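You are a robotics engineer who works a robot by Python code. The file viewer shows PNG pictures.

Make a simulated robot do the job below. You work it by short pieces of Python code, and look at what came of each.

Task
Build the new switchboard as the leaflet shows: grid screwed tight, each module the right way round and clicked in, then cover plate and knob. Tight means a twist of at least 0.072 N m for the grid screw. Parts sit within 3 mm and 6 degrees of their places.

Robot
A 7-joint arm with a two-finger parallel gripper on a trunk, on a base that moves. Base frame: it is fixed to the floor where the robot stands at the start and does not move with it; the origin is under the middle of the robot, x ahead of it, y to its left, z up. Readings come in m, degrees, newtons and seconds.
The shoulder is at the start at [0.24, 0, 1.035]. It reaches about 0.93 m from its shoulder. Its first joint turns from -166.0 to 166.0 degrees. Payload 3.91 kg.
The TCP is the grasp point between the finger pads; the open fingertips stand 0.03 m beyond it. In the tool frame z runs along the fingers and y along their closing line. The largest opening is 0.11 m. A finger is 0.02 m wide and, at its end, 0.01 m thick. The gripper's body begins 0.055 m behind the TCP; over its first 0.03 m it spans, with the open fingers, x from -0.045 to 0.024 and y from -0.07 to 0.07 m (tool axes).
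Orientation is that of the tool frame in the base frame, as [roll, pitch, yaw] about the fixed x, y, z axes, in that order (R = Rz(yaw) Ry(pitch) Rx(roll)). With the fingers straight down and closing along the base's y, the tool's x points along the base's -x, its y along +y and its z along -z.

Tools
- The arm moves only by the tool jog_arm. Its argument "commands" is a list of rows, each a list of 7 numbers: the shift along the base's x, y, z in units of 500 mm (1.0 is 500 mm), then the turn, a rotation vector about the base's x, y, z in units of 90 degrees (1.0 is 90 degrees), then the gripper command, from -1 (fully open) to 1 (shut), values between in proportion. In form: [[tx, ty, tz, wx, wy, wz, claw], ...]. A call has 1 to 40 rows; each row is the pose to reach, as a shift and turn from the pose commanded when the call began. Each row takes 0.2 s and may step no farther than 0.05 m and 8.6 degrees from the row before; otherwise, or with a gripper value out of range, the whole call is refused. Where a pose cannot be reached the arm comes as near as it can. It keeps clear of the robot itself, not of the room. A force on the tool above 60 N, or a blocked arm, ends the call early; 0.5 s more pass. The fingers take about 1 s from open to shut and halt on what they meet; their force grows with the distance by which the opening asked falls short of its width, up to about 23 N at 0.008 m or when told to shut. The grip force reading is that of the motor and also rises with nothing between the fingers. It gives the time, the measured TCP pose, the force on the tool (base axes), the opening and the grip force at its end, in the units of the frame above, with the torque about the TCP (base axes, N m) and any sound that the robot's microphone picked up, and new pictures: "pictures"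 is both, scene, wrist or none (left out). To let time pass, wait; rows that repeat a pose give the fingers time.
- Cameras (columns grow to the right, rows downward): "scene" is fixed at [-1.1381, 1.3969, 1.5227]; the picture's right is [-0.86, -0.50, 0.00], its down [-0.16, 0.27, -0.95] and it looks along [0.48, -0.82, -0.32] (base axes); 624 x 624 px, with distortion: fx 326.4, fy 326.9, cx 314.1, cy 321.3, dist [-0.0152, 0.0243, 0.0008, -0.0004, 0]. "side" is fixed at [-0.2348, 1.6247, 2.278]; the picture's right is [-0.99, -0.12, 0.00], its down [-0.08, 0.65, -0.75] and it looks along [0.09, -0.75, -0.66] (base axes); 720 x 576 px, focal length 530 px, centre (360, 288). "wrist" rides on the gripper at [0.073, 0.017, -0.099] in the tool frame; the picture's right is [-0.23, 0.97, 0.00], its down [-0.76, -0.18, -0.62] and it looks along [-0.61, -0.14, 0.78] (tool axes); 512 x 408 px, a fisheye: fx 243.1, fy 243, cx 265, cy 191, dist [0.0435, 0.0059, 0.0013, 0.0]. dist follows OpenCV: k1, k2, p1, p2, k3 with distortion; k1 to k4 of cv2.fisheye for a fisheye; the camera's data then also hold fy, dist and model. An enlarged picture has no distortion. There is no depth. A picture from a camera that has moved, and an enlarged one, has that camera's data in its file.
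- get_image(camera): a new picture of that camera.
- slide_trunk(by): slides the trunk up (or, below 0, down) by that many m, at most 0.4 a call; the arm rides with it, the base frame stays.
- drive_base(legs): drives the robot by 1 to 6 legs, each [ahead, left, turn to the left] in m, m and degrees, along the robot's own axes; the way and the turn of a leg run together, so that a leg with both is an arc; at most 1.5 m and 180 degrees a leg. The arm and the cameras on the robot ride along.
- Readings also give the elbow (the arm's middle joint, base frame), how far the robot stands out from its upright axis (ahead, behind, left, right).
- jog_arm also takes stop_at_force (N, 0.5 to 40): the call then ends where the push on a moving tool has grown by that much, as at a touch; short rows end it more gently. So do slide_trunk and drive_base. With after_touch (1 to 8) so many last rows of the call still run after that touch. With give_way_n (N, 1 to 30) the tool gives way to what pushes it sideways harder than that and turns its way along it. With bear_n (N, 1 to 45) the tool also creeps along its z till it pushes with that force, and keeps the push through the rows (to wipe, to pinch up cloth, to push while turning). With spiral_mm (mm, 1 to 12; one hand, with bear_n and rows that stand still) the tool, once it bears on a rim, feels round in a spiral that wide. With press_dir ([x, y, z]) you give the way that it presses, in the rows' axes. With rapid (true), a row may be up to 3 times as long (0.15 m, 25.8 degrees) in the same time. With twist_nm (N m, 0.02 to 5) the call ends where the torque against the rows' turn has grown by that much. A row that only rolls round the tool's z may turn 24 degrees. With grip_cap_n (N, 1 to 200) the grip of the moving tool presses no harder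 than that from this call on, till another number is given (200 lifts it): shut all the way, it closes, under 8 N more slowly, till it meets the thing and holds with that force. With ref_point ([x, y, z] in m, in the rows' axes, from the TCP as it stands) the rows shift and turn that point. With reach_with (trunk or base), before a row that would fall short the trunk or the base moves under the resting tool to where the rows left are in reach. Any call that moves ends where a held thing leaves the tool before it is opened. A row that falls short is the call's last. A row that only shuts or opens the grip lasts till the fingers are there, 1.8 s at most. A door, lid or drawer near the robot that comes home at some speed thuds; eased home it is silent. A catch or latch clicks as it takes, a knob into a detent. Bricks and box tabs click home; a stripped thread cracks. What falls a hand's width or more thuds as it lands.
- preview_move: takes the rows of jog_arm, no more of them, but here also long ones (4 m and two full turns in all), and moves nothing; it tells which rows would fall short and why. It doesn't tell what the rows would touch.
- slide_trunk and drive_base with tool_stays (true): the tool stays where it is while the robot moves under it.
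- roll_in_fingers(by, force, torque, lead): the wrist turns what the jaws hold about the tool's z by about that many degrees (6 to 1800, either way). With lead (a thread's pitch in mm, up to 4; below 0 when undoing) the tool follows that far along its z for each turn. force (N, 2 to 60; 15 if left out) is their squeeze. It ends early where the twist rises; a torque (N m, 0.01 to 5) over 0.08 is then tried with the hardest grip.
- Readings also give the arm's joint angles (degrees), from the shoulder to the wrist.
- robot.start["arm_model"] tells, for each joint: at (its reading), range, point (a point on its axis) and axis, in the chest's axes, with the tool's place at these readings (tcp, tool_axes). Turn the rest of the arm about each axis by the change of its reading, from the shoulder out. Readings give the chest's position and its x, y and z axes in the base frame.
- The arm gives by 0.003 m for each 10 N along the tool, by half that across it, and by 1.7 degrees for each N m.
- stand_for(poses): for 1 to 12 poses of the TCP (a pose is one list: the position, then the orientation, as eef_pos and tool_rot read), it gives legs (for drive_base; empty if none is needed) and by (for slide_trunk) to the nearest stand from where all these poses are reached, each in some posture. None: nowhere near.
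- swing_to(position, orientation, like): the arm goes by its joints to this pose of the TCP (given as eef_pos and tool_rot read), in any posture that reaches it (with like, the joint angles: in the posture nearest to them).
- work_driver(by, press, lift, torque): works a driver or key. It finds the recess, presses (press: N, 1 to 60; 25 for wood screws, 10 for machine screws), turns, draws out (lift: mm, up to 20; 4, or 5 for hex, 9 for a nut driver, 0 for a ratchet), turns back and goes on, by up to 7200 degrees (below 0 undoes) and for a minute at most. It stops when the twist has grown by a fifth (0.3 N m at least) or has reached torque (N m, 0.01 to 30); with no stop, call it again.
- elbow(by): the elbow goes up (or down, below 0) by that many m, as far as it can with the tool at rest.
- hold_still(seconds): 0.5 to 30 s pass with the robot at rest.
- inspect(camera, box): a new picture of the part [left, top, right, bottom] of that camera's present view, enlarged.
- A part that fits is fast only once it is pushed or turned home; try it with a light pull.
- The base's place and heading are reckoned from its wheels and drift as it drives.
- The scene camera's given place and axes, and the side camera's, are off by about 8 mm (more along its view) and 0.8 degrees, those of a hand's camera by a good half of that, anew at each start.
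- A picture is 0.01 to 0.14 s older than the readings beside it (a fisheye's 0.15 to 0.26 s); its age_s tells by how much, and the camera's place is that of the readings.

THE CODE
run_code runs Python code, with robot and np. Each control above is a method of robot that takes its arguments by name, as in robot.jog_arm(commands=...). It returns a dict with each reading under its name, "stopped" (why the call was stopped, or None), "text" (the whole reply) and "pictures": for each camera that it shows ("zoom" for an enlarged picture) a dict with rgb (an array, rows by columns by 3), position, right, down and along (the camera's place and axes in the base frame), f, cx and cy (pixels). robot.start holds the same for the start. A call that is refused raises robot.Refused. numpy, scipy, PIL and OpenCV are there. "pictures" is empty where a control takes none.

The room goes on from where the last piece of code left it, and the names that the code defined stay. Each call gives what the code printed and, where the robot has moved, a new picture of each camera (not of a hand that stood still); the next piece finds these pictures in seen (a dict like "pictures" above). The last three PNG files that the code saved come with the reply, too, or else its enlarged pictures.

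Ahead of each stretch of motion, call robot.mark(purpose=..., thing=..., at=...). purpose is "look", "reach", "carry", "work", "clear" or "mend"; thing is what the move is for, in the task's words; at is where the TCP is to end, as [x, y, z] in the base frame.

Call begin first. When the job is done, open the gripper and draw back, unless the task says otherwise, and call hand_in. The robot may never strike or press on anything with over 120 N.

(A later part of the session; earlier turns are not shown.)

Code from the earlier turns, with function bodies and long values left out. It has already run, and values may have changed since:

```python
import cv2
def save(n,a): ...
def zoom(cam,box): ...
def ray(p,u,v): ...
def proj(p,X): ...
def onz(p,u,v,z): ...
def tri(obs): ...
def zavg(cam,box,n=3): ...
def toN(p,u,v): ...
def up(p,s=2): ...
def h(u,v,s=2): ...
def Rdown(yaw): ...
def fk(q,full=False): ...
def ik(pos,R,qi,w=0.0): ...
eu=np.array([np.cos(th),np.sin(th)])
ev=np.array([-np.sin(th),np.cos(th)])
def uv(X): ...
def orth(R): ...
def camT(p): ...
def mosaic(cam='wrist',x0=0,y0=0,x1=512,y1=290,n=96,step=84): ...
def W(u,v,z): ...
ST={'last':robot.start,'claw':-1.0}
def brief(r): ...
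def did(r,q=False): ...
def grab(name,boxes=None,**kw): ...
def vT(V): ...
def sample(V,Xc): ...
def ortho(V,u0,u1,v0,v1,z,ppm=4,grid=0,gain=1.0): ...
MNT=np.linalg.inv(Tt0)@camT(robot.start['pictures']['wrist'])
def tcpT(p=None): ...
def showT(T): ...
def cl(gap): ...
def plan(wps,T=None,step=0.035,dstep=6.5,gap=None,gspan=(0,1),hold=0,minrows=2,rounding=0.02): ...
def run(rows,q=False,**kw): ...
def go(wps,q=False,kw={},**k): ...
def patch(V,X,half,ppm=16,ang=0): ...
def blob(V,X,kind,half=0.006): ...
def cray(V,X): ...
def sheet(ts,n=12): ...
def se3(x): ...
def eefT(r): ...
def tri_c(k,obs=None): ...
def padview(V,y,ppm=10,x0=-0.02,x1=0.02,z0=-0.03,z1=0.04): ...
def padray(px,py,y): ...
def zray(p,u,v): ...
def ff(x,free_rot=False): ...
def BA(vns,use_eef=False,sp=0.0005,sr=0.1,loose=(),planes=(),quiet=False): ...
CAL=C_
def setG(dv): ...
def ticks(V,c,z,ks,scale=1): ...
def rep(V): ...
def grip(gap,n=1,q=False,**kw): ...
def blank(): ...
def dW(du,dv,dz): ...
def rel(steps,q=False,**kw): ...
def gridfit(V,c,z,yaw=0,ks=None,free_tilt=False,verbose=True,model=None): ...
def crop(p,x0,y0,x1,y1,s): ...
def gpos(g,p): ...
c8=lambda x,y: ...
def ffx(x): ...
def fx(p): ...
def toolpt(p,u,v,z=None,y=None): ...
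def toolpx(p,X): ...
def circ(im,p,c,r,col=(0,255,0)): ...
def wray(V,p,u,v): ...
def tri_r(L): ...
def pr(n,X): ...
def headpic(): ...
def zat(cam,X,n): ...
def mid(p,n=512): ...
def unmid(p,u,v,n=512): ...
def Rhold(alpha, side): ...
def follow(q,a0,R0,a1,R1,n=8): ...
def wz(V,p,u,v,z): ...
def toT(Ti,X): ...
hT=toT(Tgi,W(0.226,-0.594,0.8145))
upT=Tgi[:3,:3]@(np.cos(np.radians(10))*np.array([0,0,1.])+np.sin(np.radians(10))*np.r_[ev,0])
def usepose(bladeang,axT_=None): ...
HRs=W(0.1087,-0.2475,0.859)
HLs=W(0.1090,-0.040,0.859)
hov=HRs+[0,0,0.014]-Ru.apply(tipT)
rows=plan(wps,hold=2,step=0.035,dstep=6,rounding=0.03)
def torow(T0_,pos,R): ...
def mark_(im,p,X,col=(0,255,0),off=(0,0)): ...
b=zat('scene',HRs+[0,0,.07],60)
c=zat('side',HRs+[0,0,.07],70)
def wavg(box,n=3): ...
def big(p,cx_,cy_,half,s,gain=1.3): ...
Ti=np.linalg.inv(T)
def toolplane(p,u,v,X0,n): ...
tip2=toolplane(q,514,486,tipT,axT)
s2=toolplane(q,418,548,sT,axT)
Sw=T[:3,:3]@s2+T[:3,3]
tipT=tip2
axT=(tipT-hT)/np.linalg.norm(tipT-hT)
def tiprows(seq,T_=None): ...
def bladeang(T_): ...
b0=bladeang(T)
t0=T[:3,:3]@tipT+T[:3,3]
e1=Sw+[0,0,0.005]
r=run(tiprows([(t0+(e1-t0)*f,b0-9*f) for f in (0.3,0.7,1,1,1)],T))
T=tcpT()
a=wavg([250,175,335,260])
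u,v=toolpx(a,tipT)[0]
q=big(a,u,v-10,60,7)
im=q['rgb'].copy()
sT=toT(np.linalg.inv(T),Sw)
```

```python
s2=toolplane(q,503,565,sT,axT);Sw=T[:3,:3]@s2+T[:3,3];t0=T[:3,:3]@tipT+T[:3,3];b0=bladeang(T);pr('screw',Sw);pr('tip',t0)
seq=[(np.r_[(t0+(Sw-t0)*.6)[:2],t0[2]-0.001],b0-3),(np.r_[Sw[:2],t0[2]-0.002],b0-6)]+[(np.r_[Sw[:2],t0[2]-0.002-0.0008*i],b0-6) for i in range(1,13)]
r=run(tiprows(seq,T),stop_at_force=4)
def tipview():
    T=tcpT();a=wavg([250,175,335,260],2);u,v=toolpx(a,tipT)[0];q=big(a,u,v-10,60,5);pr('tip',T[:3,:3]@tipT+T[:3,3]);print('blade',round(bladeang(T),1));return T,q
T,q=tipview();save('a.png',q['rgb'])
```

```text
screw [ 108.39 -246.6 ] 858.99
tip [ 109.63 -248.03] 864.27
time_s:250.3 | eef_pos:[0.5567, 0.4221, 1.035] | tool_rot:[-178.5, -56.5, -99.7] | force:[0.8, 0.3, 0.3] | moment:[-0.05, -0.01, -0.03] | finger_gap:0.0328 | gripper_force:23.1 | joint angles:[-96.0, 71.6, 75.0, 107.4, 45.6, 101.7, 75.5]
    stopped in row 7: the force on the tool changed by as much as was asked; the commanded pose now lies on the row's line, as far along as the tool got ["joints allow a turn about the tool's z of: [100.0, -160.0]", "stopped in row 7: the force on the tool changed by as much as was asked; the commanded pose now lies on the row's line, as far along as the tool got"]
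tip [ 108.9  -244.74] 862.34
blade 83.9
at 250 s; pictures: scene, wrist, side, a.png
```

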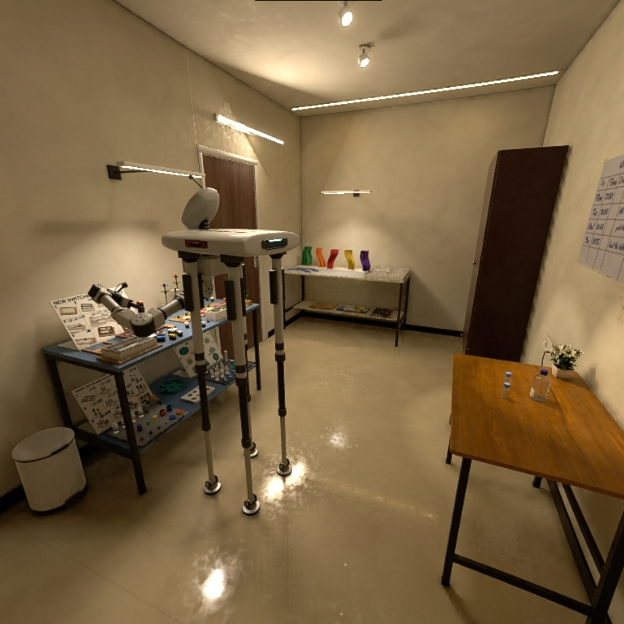

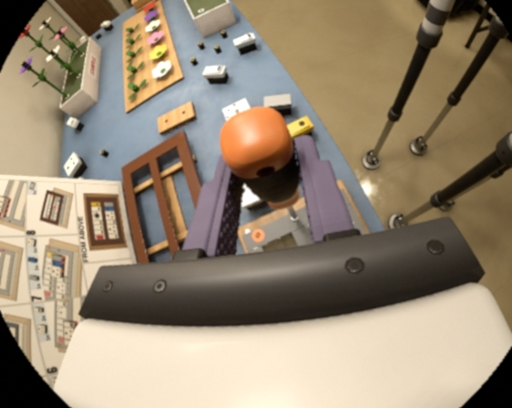

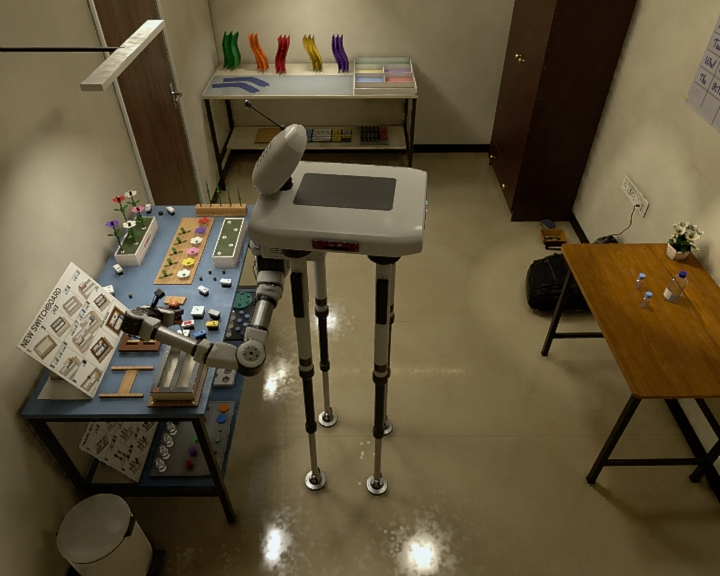

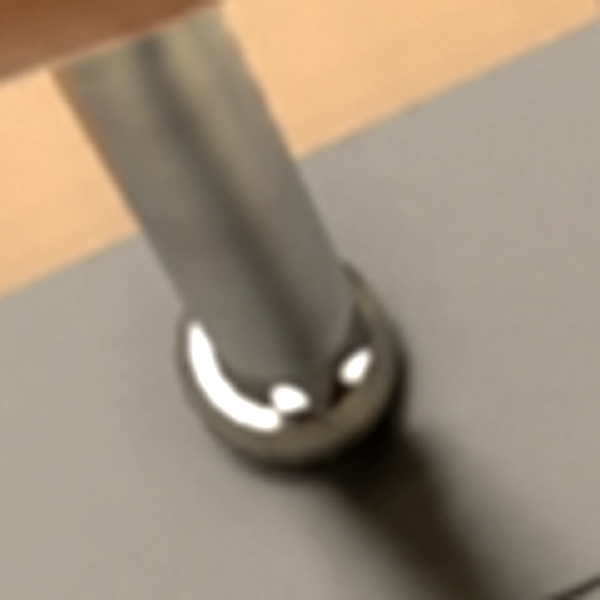

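```python
def drive(total,step=2,press=8,tw=0.13,lead=2):
    T=tcpT();ref=T[:3,:3]@tipT
    rows=[[0,0,0,0,0,0,ST['claw']]]*lead+[[0,0,0,0,0,-min(total,step*i)/90,ST['claw']] for i in range(1,int(np.ceil(total/step))+1)]
    return run(rows,bear_n=press,press_dir=[0,0,-1],ref_point=[float(x) for x in ref],twist_nm=tw)
r=drive(46);print(r['text'][-400:])
T,q=tipview();save('a.png',q['rgb'])
```

```text
time_s:253.2 | eef_pos:[0.5633, 0.4216, 1.0324] | tool_rot:[-178.4, -56.8, -116.6] | force:[-0.7, -0.1, 0.4] | moment:[-0.02, 0.06, 0.01] | finger_gap:0.0328 | gripper_force:22.5 | joint angles:[-87.4, 72.8, 75.0, 100.7, 44.1, 112.7, 84.4]
    stopped in row 13: the torque grew by the amount asked; the commanded pose is now the measured one ["joints allow a turn about the tool's z of: [90.0, -150.0]", 'stopped in row 13: the torque grew by the amount asked; the commanded pose is now the measured one']
ow a turn about the tool's z of: [90.0, -150.0]
trunk travel left (down, up): [-0.659, 0.024]
robot x, y, heading: [-0.0013, 0.247, 0.4]
stands out: [0.693, 0.34, 0.416, 0.34]
chest position: [0.1384, 0.2498, 1.1442]
chest axes: [[1.0, 0.0023, 0.0003], [-0.0023, 1.0, -0.0002], [-0.0003, 0.0002, 1.0]]
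stopped in row 13: the torque grew by the amount asked; the commanded pose is now the measured one
tip [ 107.91 -247.35] 858.53
blade 66.9
at 253 s; pictures: scene, wrist, side, a.png
```

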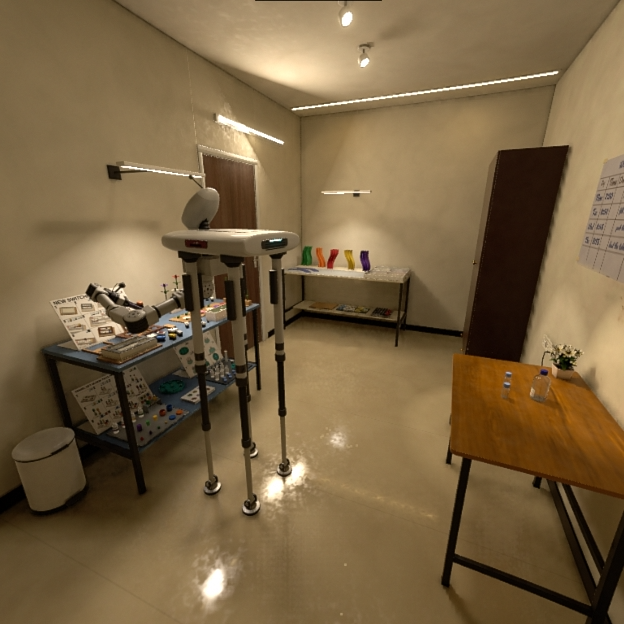

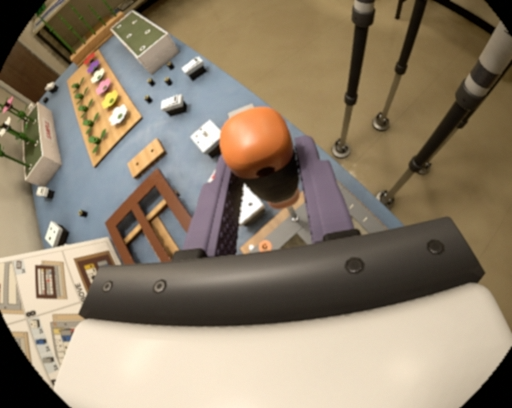

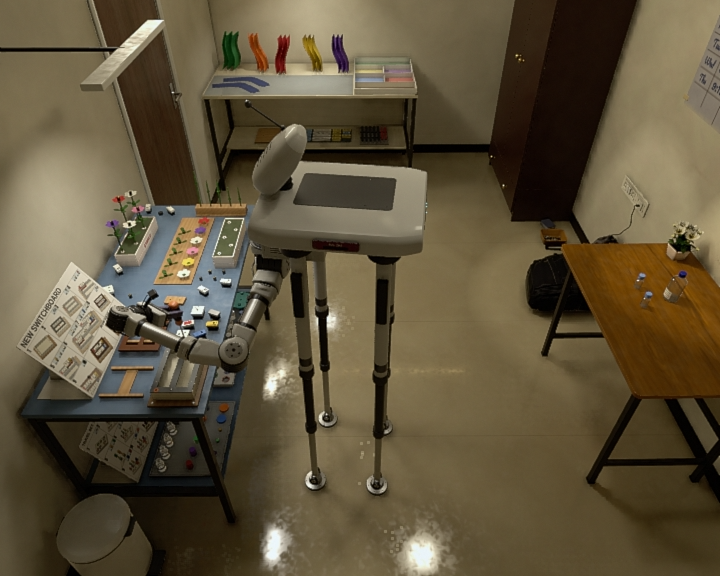

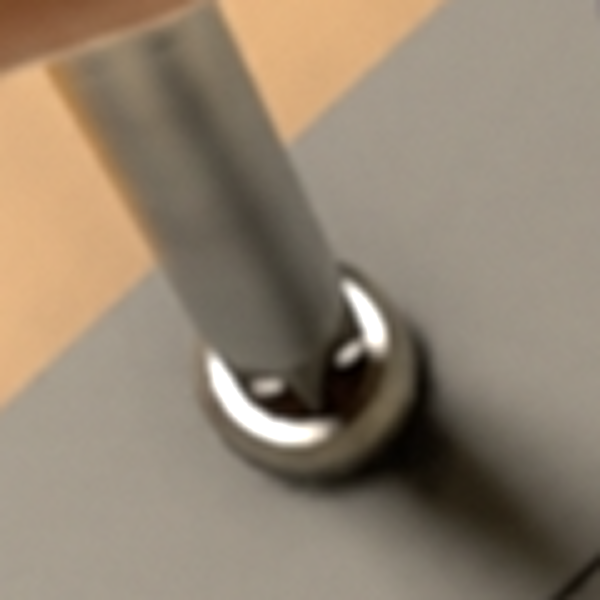

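```python
T=tcpT();t0=T[:3,:3]@tipT+T[:3,3];b0=bladeang(T)
for bs in (114,204):
    Ru=usepose(bs);hov=HLs+[0,0,0.012]-Ru.apply(tipT)
    wps=[(T[:3,3]+[0,0,0.022],None),(hov+[0,0,0.012],Ru),(hov,None)]
    rows=plan(wps,T=T,hold=2,step=0.03,dstep=6.5,rounding=0.012)
    ext=tiprows([(HLs,b_) for b_ in range(bs,bs-50,-6)],T)
    print(bs,len(rows),robot.preview_move(commands=(rows+ext)[:40])['text'])
```

```text
114 13 every row is in reach
204 27 would fall short: row 12 (row 12: the arm would meet the robot's body; short by 0.004 m and 3.0 degrees; another posture of the arm reaches the last pose; with reach_with the robot looks for a place from which the rows are in reach)
at 253 s; pictures: scene, wrist, side
```

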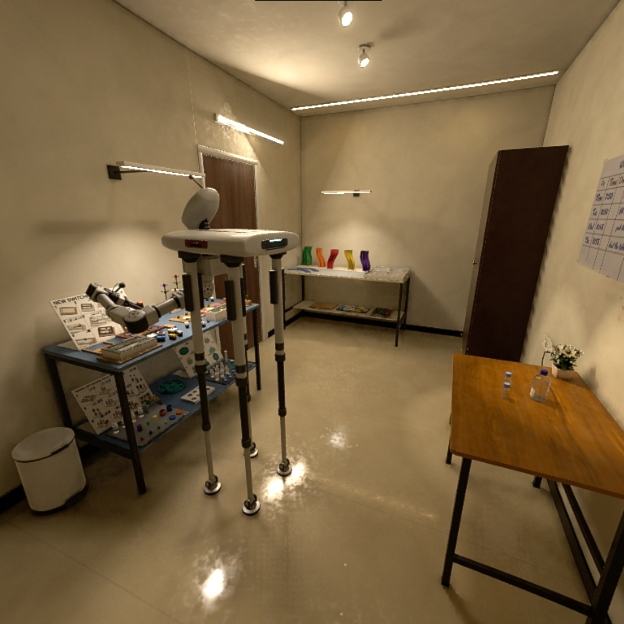

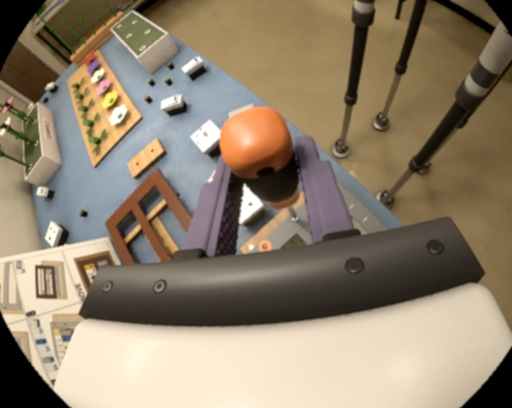

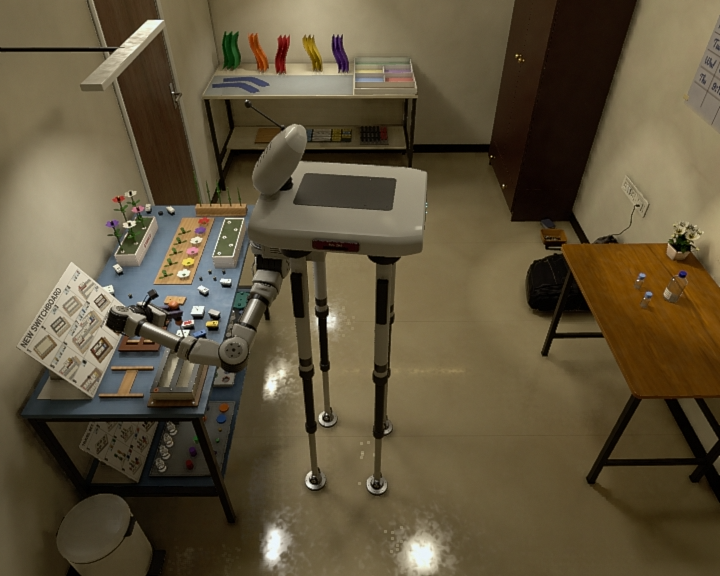

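```python
Ru=usepose(112);hov=HLs+[0,0,0.009]-Ru.apply(tipT)
robot.mark(purpose='carry',thing='screwdriver',at=hov.tolist())
r=go([(T[:3,3]+[0,0,0.012],None),(T[:3,3]+[0,0,0.026],None),(hov+[0,0,0.016],Ru),(hov,None)],hold=2,step=0.028,rounding=0.01)
T=tcpT();a=wavg([250,175,335,260]);u,v=toolpx(a,tipT)[0];q=big(a,u,v-10,60,7,1.1);im=q['rgb'].copy()
sT=toT(np.linalg.inv(T),HLs);print(sT*1000,(sT-tipT)@axT)
for X,col in [(tipT,(0,255,0)),(tipT+axT*((sT-tipT)@axT),(0,255,255)),(sT,(255,0,0))]:
    uu,vv=toolpx(q,X)[0];cv2.drawMarker(im,(int(uu),int(vv)),col,cv2.MARKER_CROSS,12,1)
b=zat('scene',HLs,18);c=zat('side',HLs,22)
save('a.png',np.hstack([im,np.vstack([mid(b,420),mid(c,420)])]))
```

```text
time_s:255.9 | eef_pos:[0.5214, 0.6273, 1.0416] | tool_rot:[-178.6, -56.9, -71.8] | force:[-0.3, -1.0, -0.9] | moment:[-0.02, 0.05, -0.01] | finger_gap:0.0328 | gripper_force:22.6 | joint angles:[-108.2, 82.8, 80.8, 83.5, 40.6, 99.6, 87.3]
    None ['mean force: [0.23, -0.09, -1.41]', "joints allow a turn about the tool's z of: [90.0, -150.0]"]
   cam-TCP uv [ 0.1057 -0.0208] z 1.0400 xyz [0.5218 0.6283 1.04  ] rpy [-178.59  -56.77  -71.74]  miss mm [ 0.57  1.3  -0.73]
[-140.75144692    3.17070893  115.45030181] 0.008302838425241514
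at 256 s; pictures: scene, wrist, side, a.png
```

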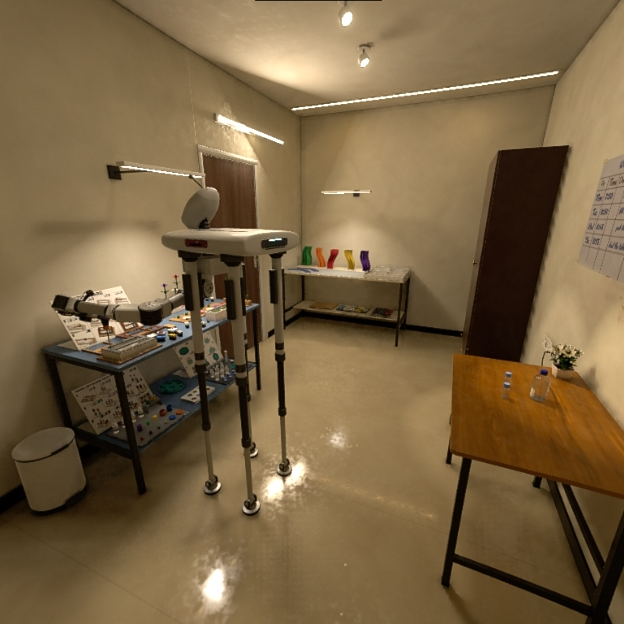

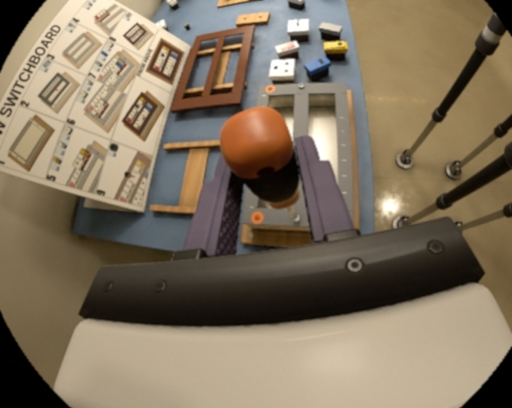

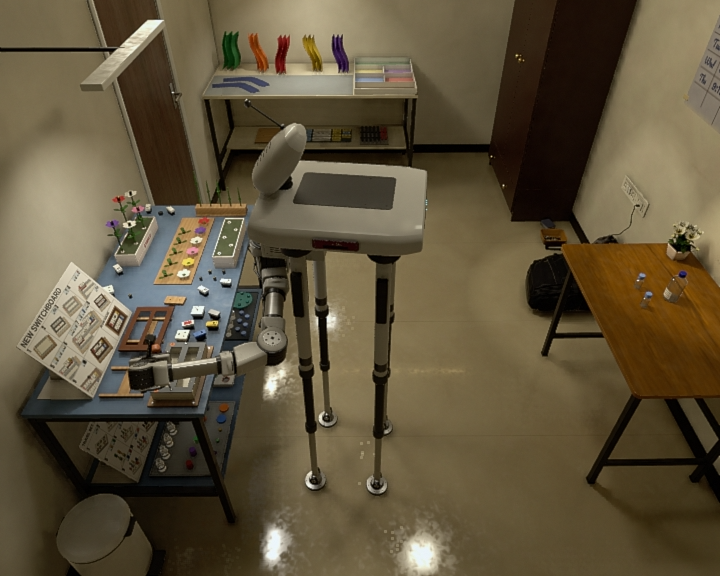

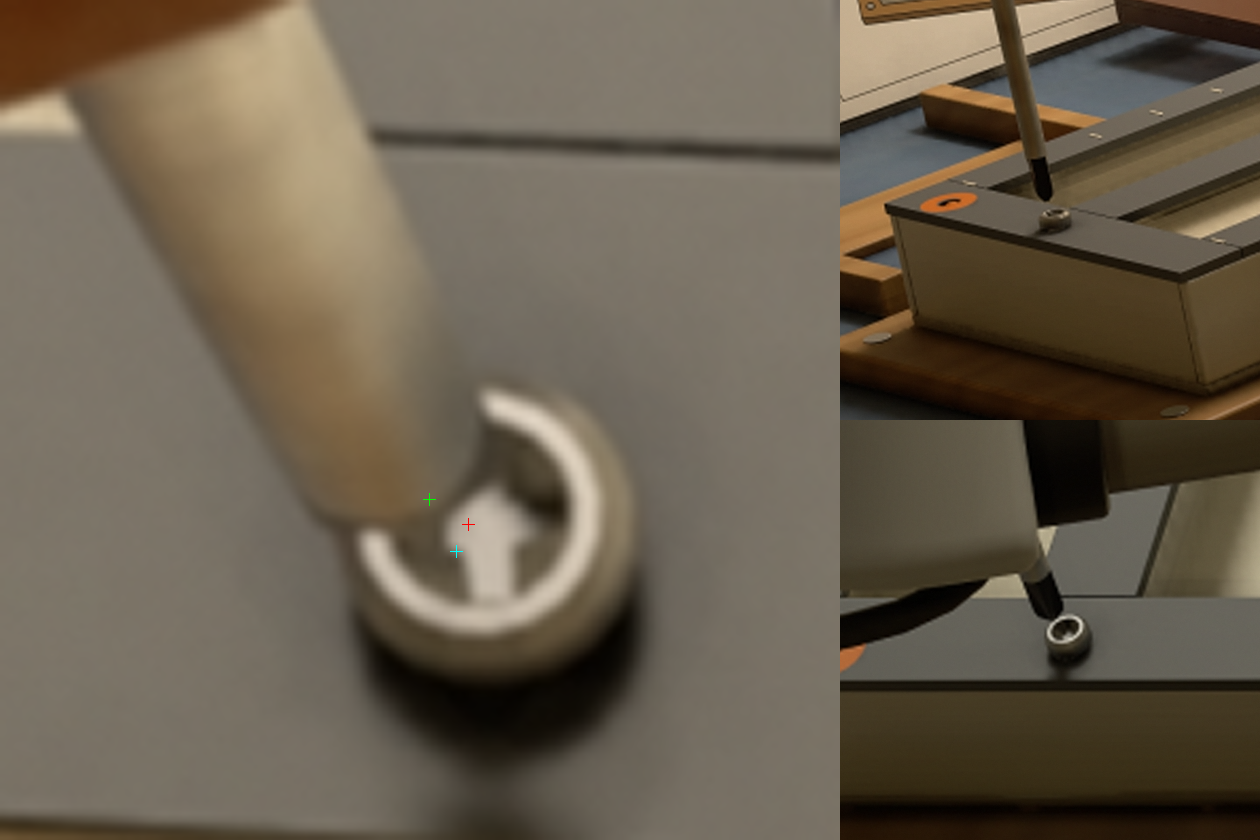

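```python
s2=toolplane(q,490,510,sT,axT);Sw=T[:3,:3]@s2+T[:3,3];t0=T[:3,:3]@tipT+T[:3,3];b0=bladeang(T);pr('screw',Sw);pr('tip',t0)
robot.mark(purpose='work',thing='second grid screw',at=(Sw-usepose(b0).apply(tipT)).tolist())
seq=[(np.r_[(t0+(Sw-t0)*.6)[:2],t0[2]-0.0015],b0),(np.r_[Sw[:2],t0[2]-0.003],b0)]+[(np.r_[Sw[:2],t0[2]-0.003-0.0008*i],b0) for i in range(1,12)]
r=run(tiprows(seq,T),stop_at_force=4)
T,q1=tipview();b1=zat('scene',HLs,18)
save('a.png',np.hstack([q1['rgb'],mid(b1,600)]))
```

```text
screw [108.37 -40.47] 859.0
tip [109.34 -39.15] 867.3
time_s:258.6 | eef_pos:[0.5204, 0.626, 1.0343] | tool_rot:[-177.7, -56.8, -72.5] | force:[-0.5, 0.5, 0.3] | moment:[0.02, 0.03, 0.0] | finger_gap:0.0328 | gripper_force:22.5 | joint angles:[-108.9, 82.1, 81.0, 84.3, 41.3, 99.2, 87.8]
    stopped in row 11: the force on the tool changed by as much as was asked; the commanded pose now lies on the row's line, as far along as the tool got ["joints allow a turn about the tool's z of: [90.0, -160.0]", "stopped in row 11: the force on the tool changed by as much as was asked; the commanded pose now lies on the row's line, as far along as the tool got"]
tip [108.8  -39.66] 860.86
blade 111.8
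at 259 s; pictures: scene, wrist, side, a.png
```

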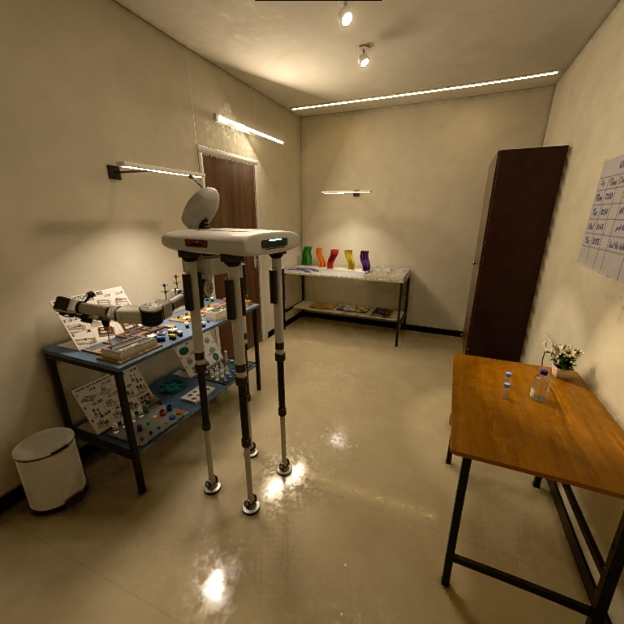

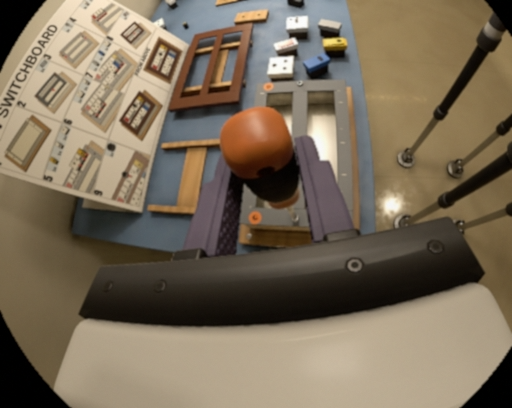

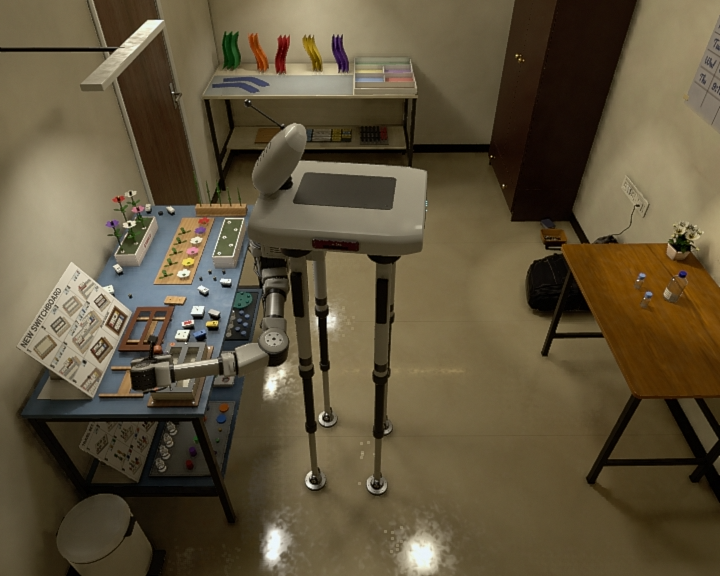

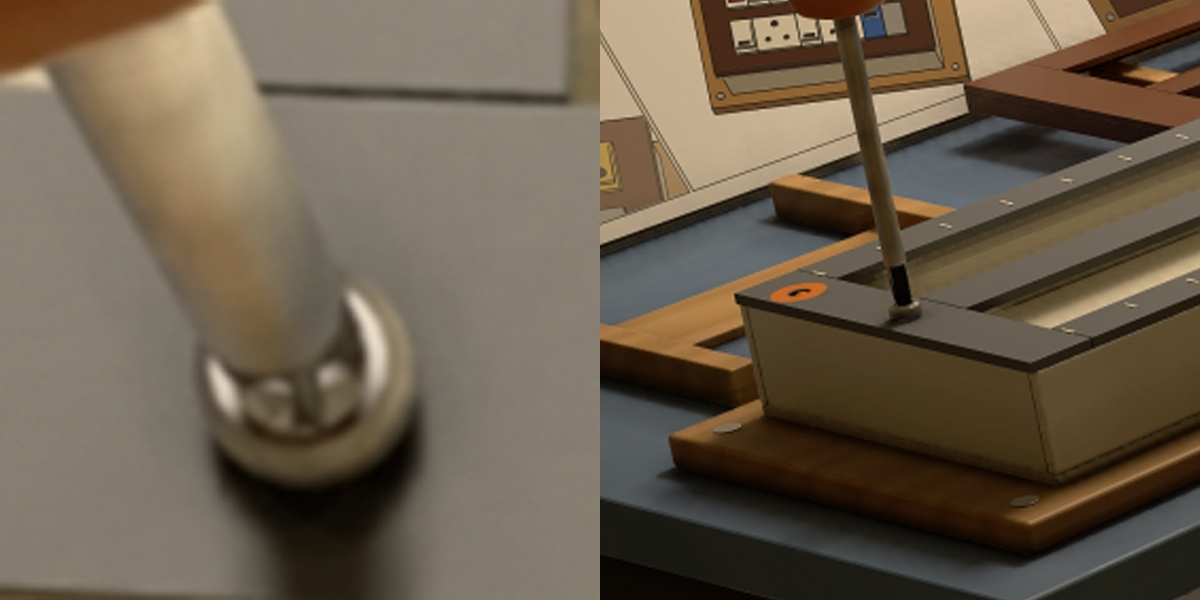

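```python
r=drive(46)
T,q2=tipview();b1=zat('scene',HLs,18)
save('a.png',np.hstack([q2['rgb'],mid(b1,600)]))
```

```text
time_s:264.2 | eef_pos:[0.5353, 0.6258, 1.0335] | tool_rot:[-178.3, -57.2, -117.8] | force:[-1.5, -0.6, 8.7] | moment:[-0.19, 0.25, -0.01] | finger_gap:0.0328 | gripper_force:22.6 | joint angles:[-79.6, 110.8, 127.8, 64.0, 20.5, 117.1, 145.2]
    None ["joints allow a turn about the tool's z of: [20.0, -320.0]"]
tip [108.44 -41.23] 859.7
blade 65.9
at 264 s; pictures: scene, wrist, side, a.png
```

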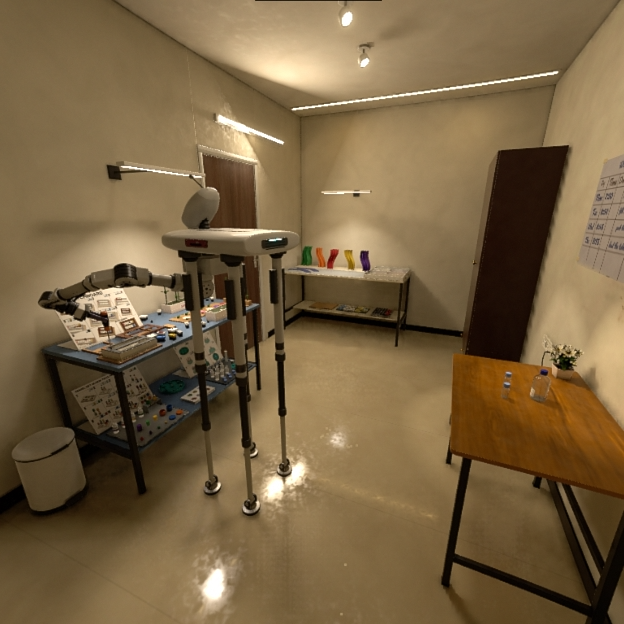

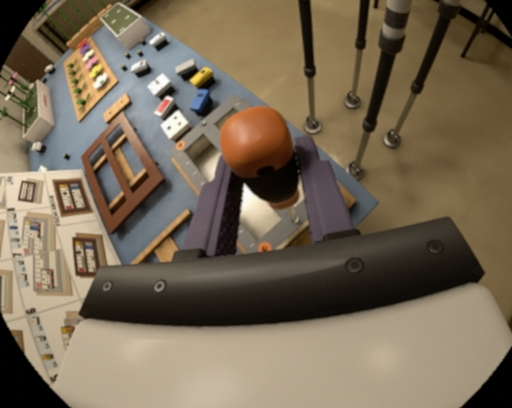

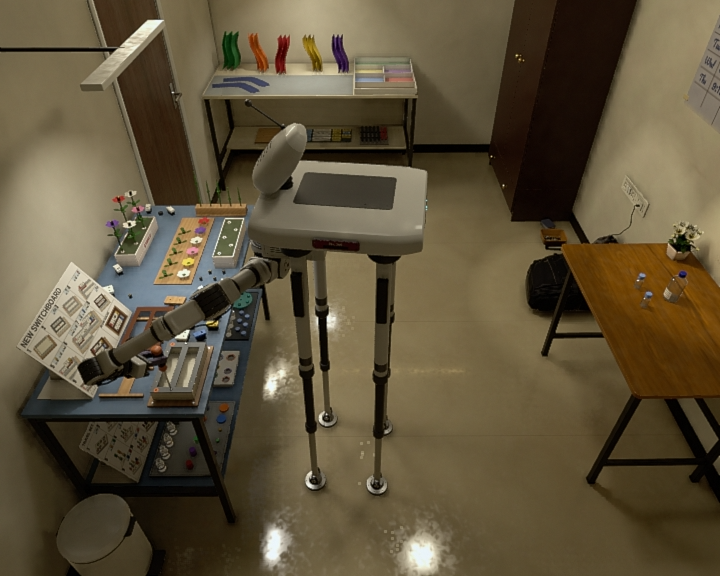

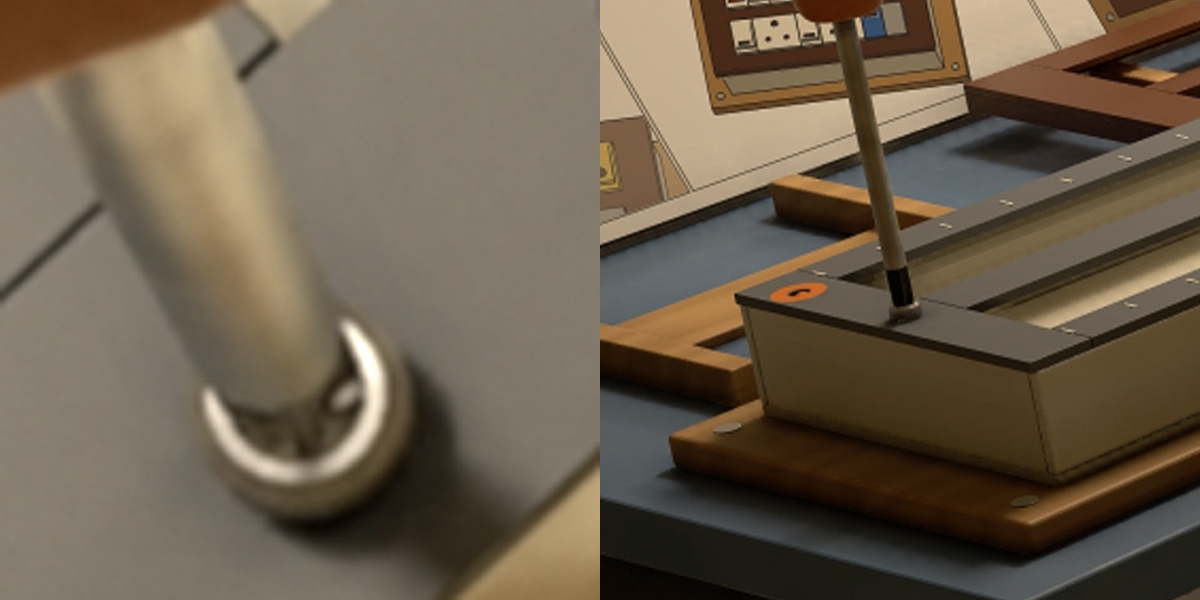

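```python
T=tcpT();s2=toolplane(q2,298,395,tipT,axT);print(s2*1000,tipT*1000)
Sw=T[:3,:3]@s2+T[:3,3];pr('screw',Sw)
old=tipT.copy();tipT=s2+0;hT0=hT.copy();axT=(tipT-hT)/np.linalg.norm(tipT-hT)
b0=bladeang(T);Sw=np.r_[Sw[:2],0.859]
seq=[(Sw+[0,0,0.005],b0),(Sw+[0,0,0.010],b0+1)]+[(Sw+[0,0,0.011],b_) for b_ in np.linspace(b0+5,b0+90,12)]+[(Sw+[0,0,0.008],b0+92)]*3
rows=tiprows(seq,T);ext=tiprows([(Sw,b_) for b_ in np.arange(b0+90,b0-1,-7.5)],T)
pv=robot.preview_move(commands=rows+ext)['text'];print(pv)
if pv.startswith('every'):
    r=run(rows)
    T=tcpT();a=wavg([250,175,335,260]);u,v=toolpx(a,tipT)[0];q=big(a,u,v-10,60,7,1.1);im=q['rgb'].copy()
    sT=toT(np.linalg.inv(T),Sw);print(sT*1000,(sT-tipT)@axT,bladeang(T))
    for X,col in [(tipT,(0,255,0)),(tipT+axT*((sT-tipT)@axT),(0,255,255)),(sT,(255,0,0))]:
        uu,vv=toolpx(q,X)[0];cv2.drawMarker(im,(int(uu),int(vv)),col,cv2.MARKER_CROSS,12,1)
    b=zat('scene',HLs,18);c=zat('side',HLs,22)
    save('a.png',np.hstack([im,np.vstack([mid(b,420),mid(c,420)])]))
```

```text
[-135.06191859    1.9361885   109.02352623] [-134.23338599    2.55043729  110.26647767]
screw [109.79 -40.34] 859.69
would fall short: row 4, 12, 13, 14, 15, 16, 17, 18, 19, 20 (row 4: the arm would meet the robot's body; short by 0.001 m and 3.0 degrees; another posture of the arm reaches the last pose; with reach_with the robot looks for a place from which the rows are in reach)
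at 264 s; pictures: scene, wrist, side
```

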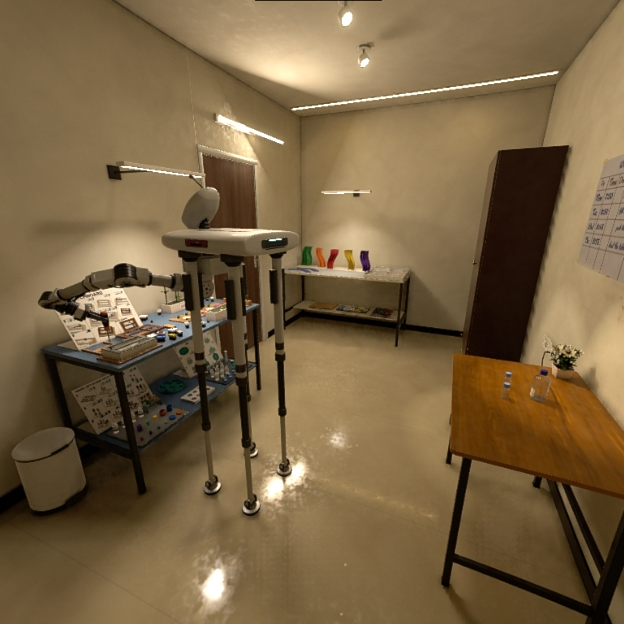

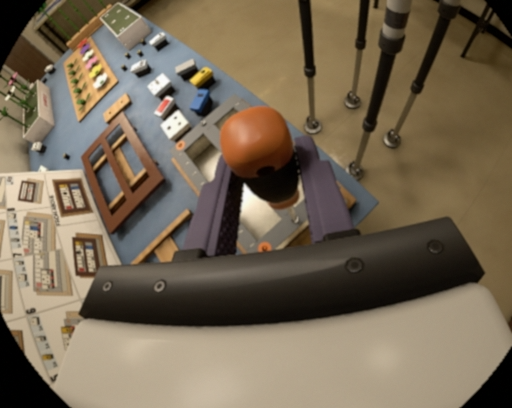

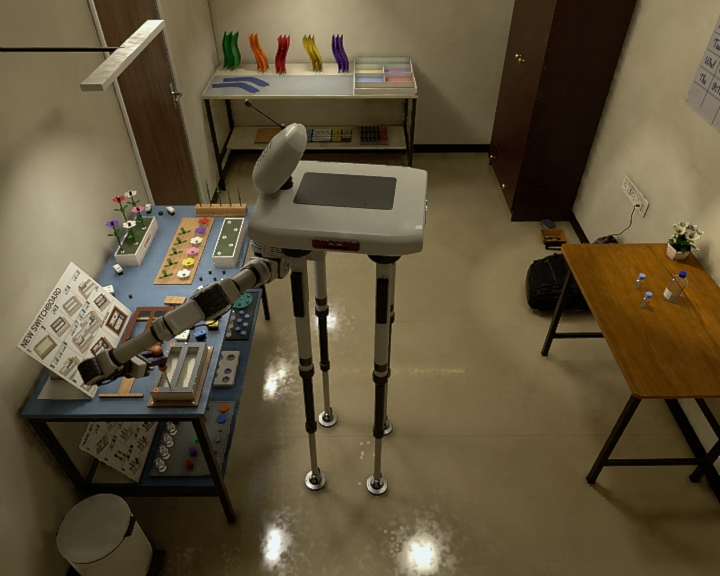

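```python
print(ST['last']['elbow'],ST['last']['chest position'])
for st,end in ((3,45),(4,92)):
    seq=[(Sw+[0,0,0.005],b0),(Sw+[0,0,0.010],b0+1)]+[(Sw+[0,0,0.011],b_) for b_ in np.arange(b0+st,b0+end+.1,st)]
    print(st,end,len(seq),robot.preview_move(commands=tiprows(seq,T))['text'])
chest=np.array(ST['last']['chest position'])
for b_ in (158,140,120,100,85):
    q_,e=ik(Sw-usepose(b_).apply(tipT)-chest,usepose(b_).as_matrix(),np.array([-110,75,75,95,50,95,70.]));print(b_,q_.round(0),round(e,2),(fk(q_,True)[1][3]+chest).round(2))
```

```text
[0.3281, 0.5871, 1.2535] [0.1386, 0.2499, 1.1459]
3 45 17 every row is in reach
4 92 25 would fall short: row 20, 21, 22, 23, 24, 25 (row 20: the arm would meet the robot's body; short by 0.001 m and 4.0 degrees; another posture of the arm reaches the last pose; with reach_with the robot looks for a place from which the rows are in reach)
158 [-130.   69.   76.  114.   65.   69.   46.] 0.0 [0.05 0.53 1.02]
140 [-121.   71.   74.  102.   55.   82.   62.] 0.0 [0.09 0.56 1.04]
120 [-111.   74.   73.   89.   49.   98.   77.] 0.0 [0.14 0.59 1.05]
100 [-101.   77.   73.   77.   48.  114.   90.] 0.0 [0.21 0.6  1.07]
85 [-95.  93.  94.  69.  35. 115. 113.] 0.0 [0.24 0.61 1.16]
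at 264 s; pictures: scene, wrist, side
```

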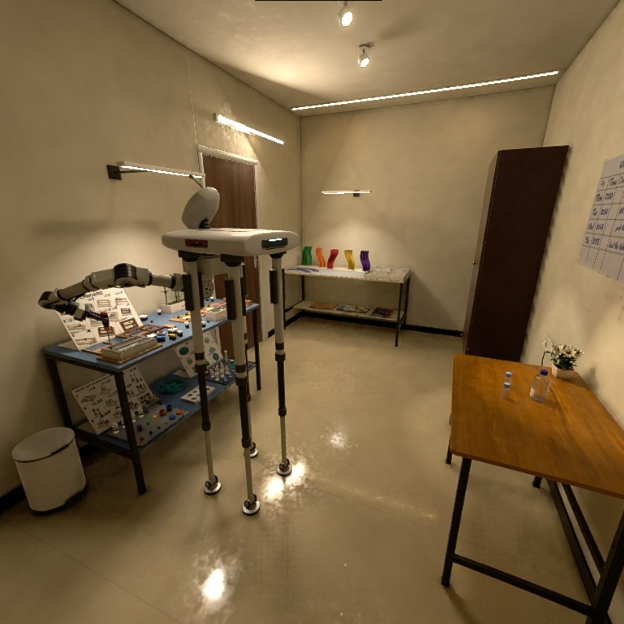

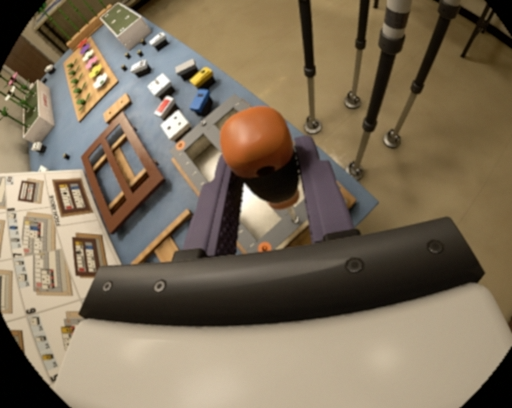

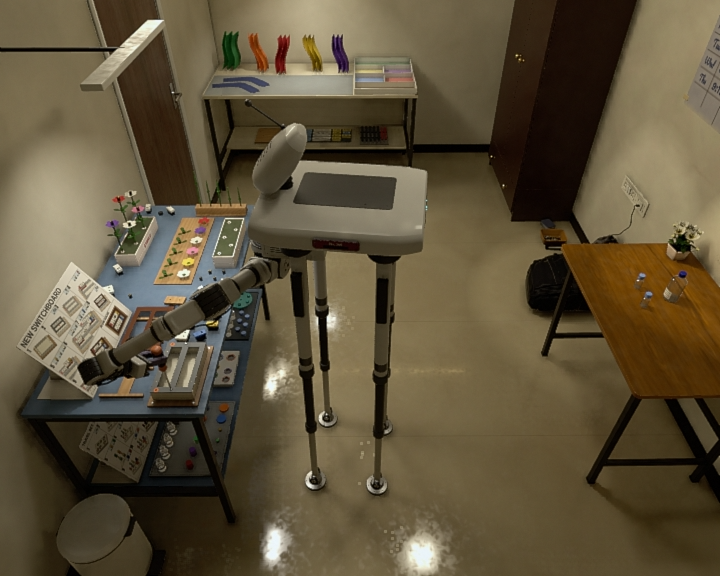

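```python
seq=[(Sw+[0,0,0.006],b0),(Sw+[0,0,0.014],b0+1)]+[(Sw+[0,0,0.02],b_) for b_ in np.arange(b0+4,b0+45,4)]
r=run(tiprows(seq,T))
r=did(robot.drive_base(legs=[[-0.15,0.13,0]],tool_stays=True));print(r['elbow'],r['robot x, y, heading'])
T=tcpT();pr('tip',T[:3,:3]@tipT+T[:3,3]);b1=bladeang(T);print(b1)
seq=[(Sw+[0,0,0.02-0.011*f],b1+(b0+92-b1)*f) for f in np.linspace(0,1,9)[1:]]+[(Sw+[0,0,0.009],b0+92)]*2
rows=tiprows(seq,T);ext=tiprows([(Sw,b_) for b_ in np.arange(b0+90,b0-1,-3.5)],T)
pv=robot.preview_move(commands=rows+ext)['text'];print(pv)
```

```text
time_s:265.5 | eef_pos:[0.535, 0.6267, 1.0503] | tool_rot:[-178.6, -56.7, -112.6] | force:[-0.2, 0.5, -1.0] | moment:[-0.01, -0.01, -0.01] | finger_gap:0.0328 | gripper_force:22.7 | joint angles:[-76.4, 117.9, 140.2, 65.3, 9.2, 114.1, 148.7]
    None ["out of reach, approached as far as the arm can: row 4 (row 4: the arm would meet the robot's body; short by 0.001 m and 3.0 degrees)", "joints allow a turn about the tool's z of: [30.0, 0.0]"]
time_s:270.2 | eef_pos:[0.5349, 0.6273, 1.051] | tool_rot:[-178.5, -56.7, -112.6] | force:[-0.3, -1.0, -0.4] | moment:[0.02, -0.02, 0.01] | finger_gap:0.0328 | gripper_force:23.0 | joint angles:[-59.9, 115.5, 135.7, 63.1, 0.4, 105.9, 132.3]
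[0.2773, 0.6607, 1.2782] [-0.1494, 0.3782, 0.1]
tip [108.57 -38.79] 876.38
70.80547711943942
every row is in reach
at 270 s; pictures: scene, wrist, side
```

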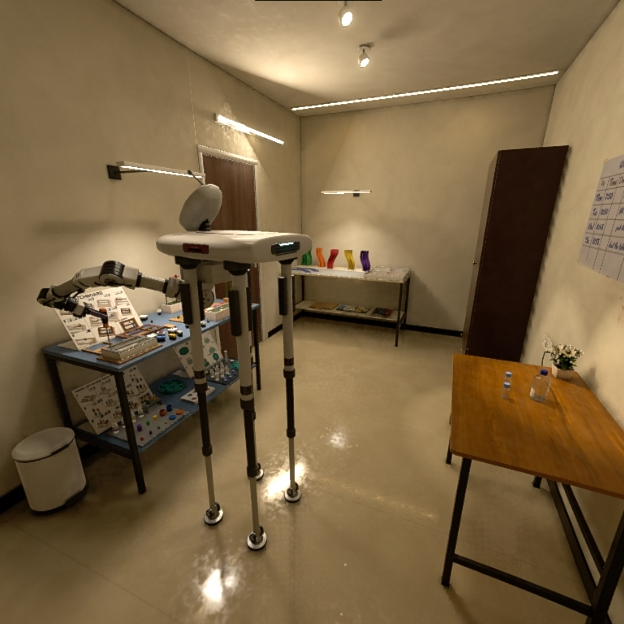

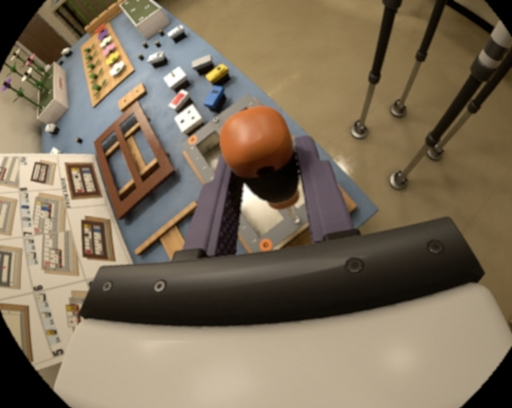

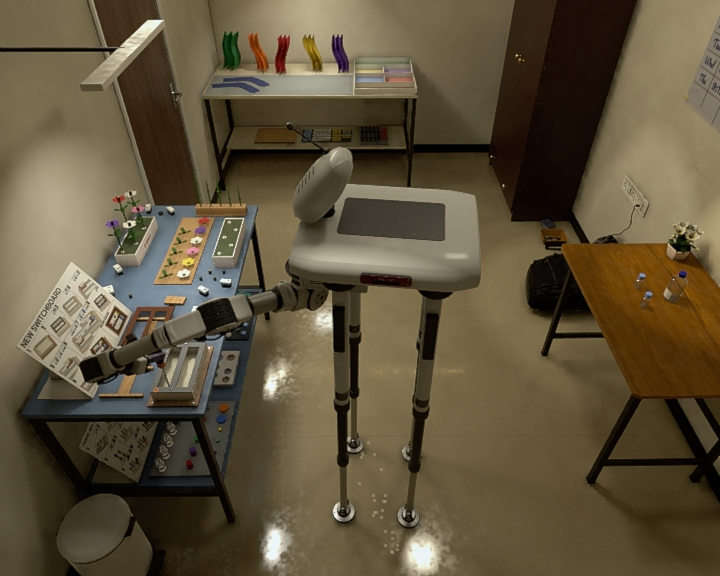

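```python
ff_=np.cumsum([.4,.8]+[1]*10+[.8,.4]);ff_/=ff_[-1]
seq=[(Sw+[0,0,0.018-0.009*f],b1+(b0+92-b1)*f) for f in ff_]+[(Sw+[0,0,0.009],b0+92)]*2
r=run(tiprows(seq,T))
def aimview(Sw):
    T=tcpT();a=wavg([250,175,335,260]);u,v=toolpx(a,tipT)[0];q=big(a,u,v-10,60,7,1.1);im=q['rgb'].copy()
    sT=toT(np.linalg.inv(T),Sw);print(sT*1000,(sT-tipT)@axT,bladeang(T))
    for X,col in [(tipT,(0,255,0)),(tipT+axT*((sT-tipT)@axT),(0,255,255)),(sT,(255,0,0))]:
        uu,vv=toolpx(q,X)[0];cv2.drawMarker(im,(int(uu),int(vv)),col,cv2.MARKER_CROSS,12,1)
    b=zat('scene',HLs,18);c=zat('side',HLs,22)
    save('a.png',np.hstack([im,np.vstack([mid(b,420),mid(c,420)])]));return T,q,sT,b,c
T,q,sT,b,c=aimview(Sw)
```

```text
time_s:274.7 | eef_pos:[0.5139, 0.6181, 1.0434] | tool_rot:[-178.6, -57.2, -25.7] | force:[-1.1, -0.8, -1.0] | moment:[0.02, 0.03, 0.01] | finger_gap:0.0328 | gripper_force:22.5 | joint angles:[-109.1, 106.7, 97.8, 122.6, 47.7, 21.1, 38.4]
    None ['mean force: [0.27, -0.04, -1.03]', "joints allow a turn about the tool's z of: [150.0, -30.0]"]
[-143.61541017    2.85463132  112.55129567] 0.009111638770385065 157.80554373193644
at 275 s; pictures: scene, wrist, side, a.png
```

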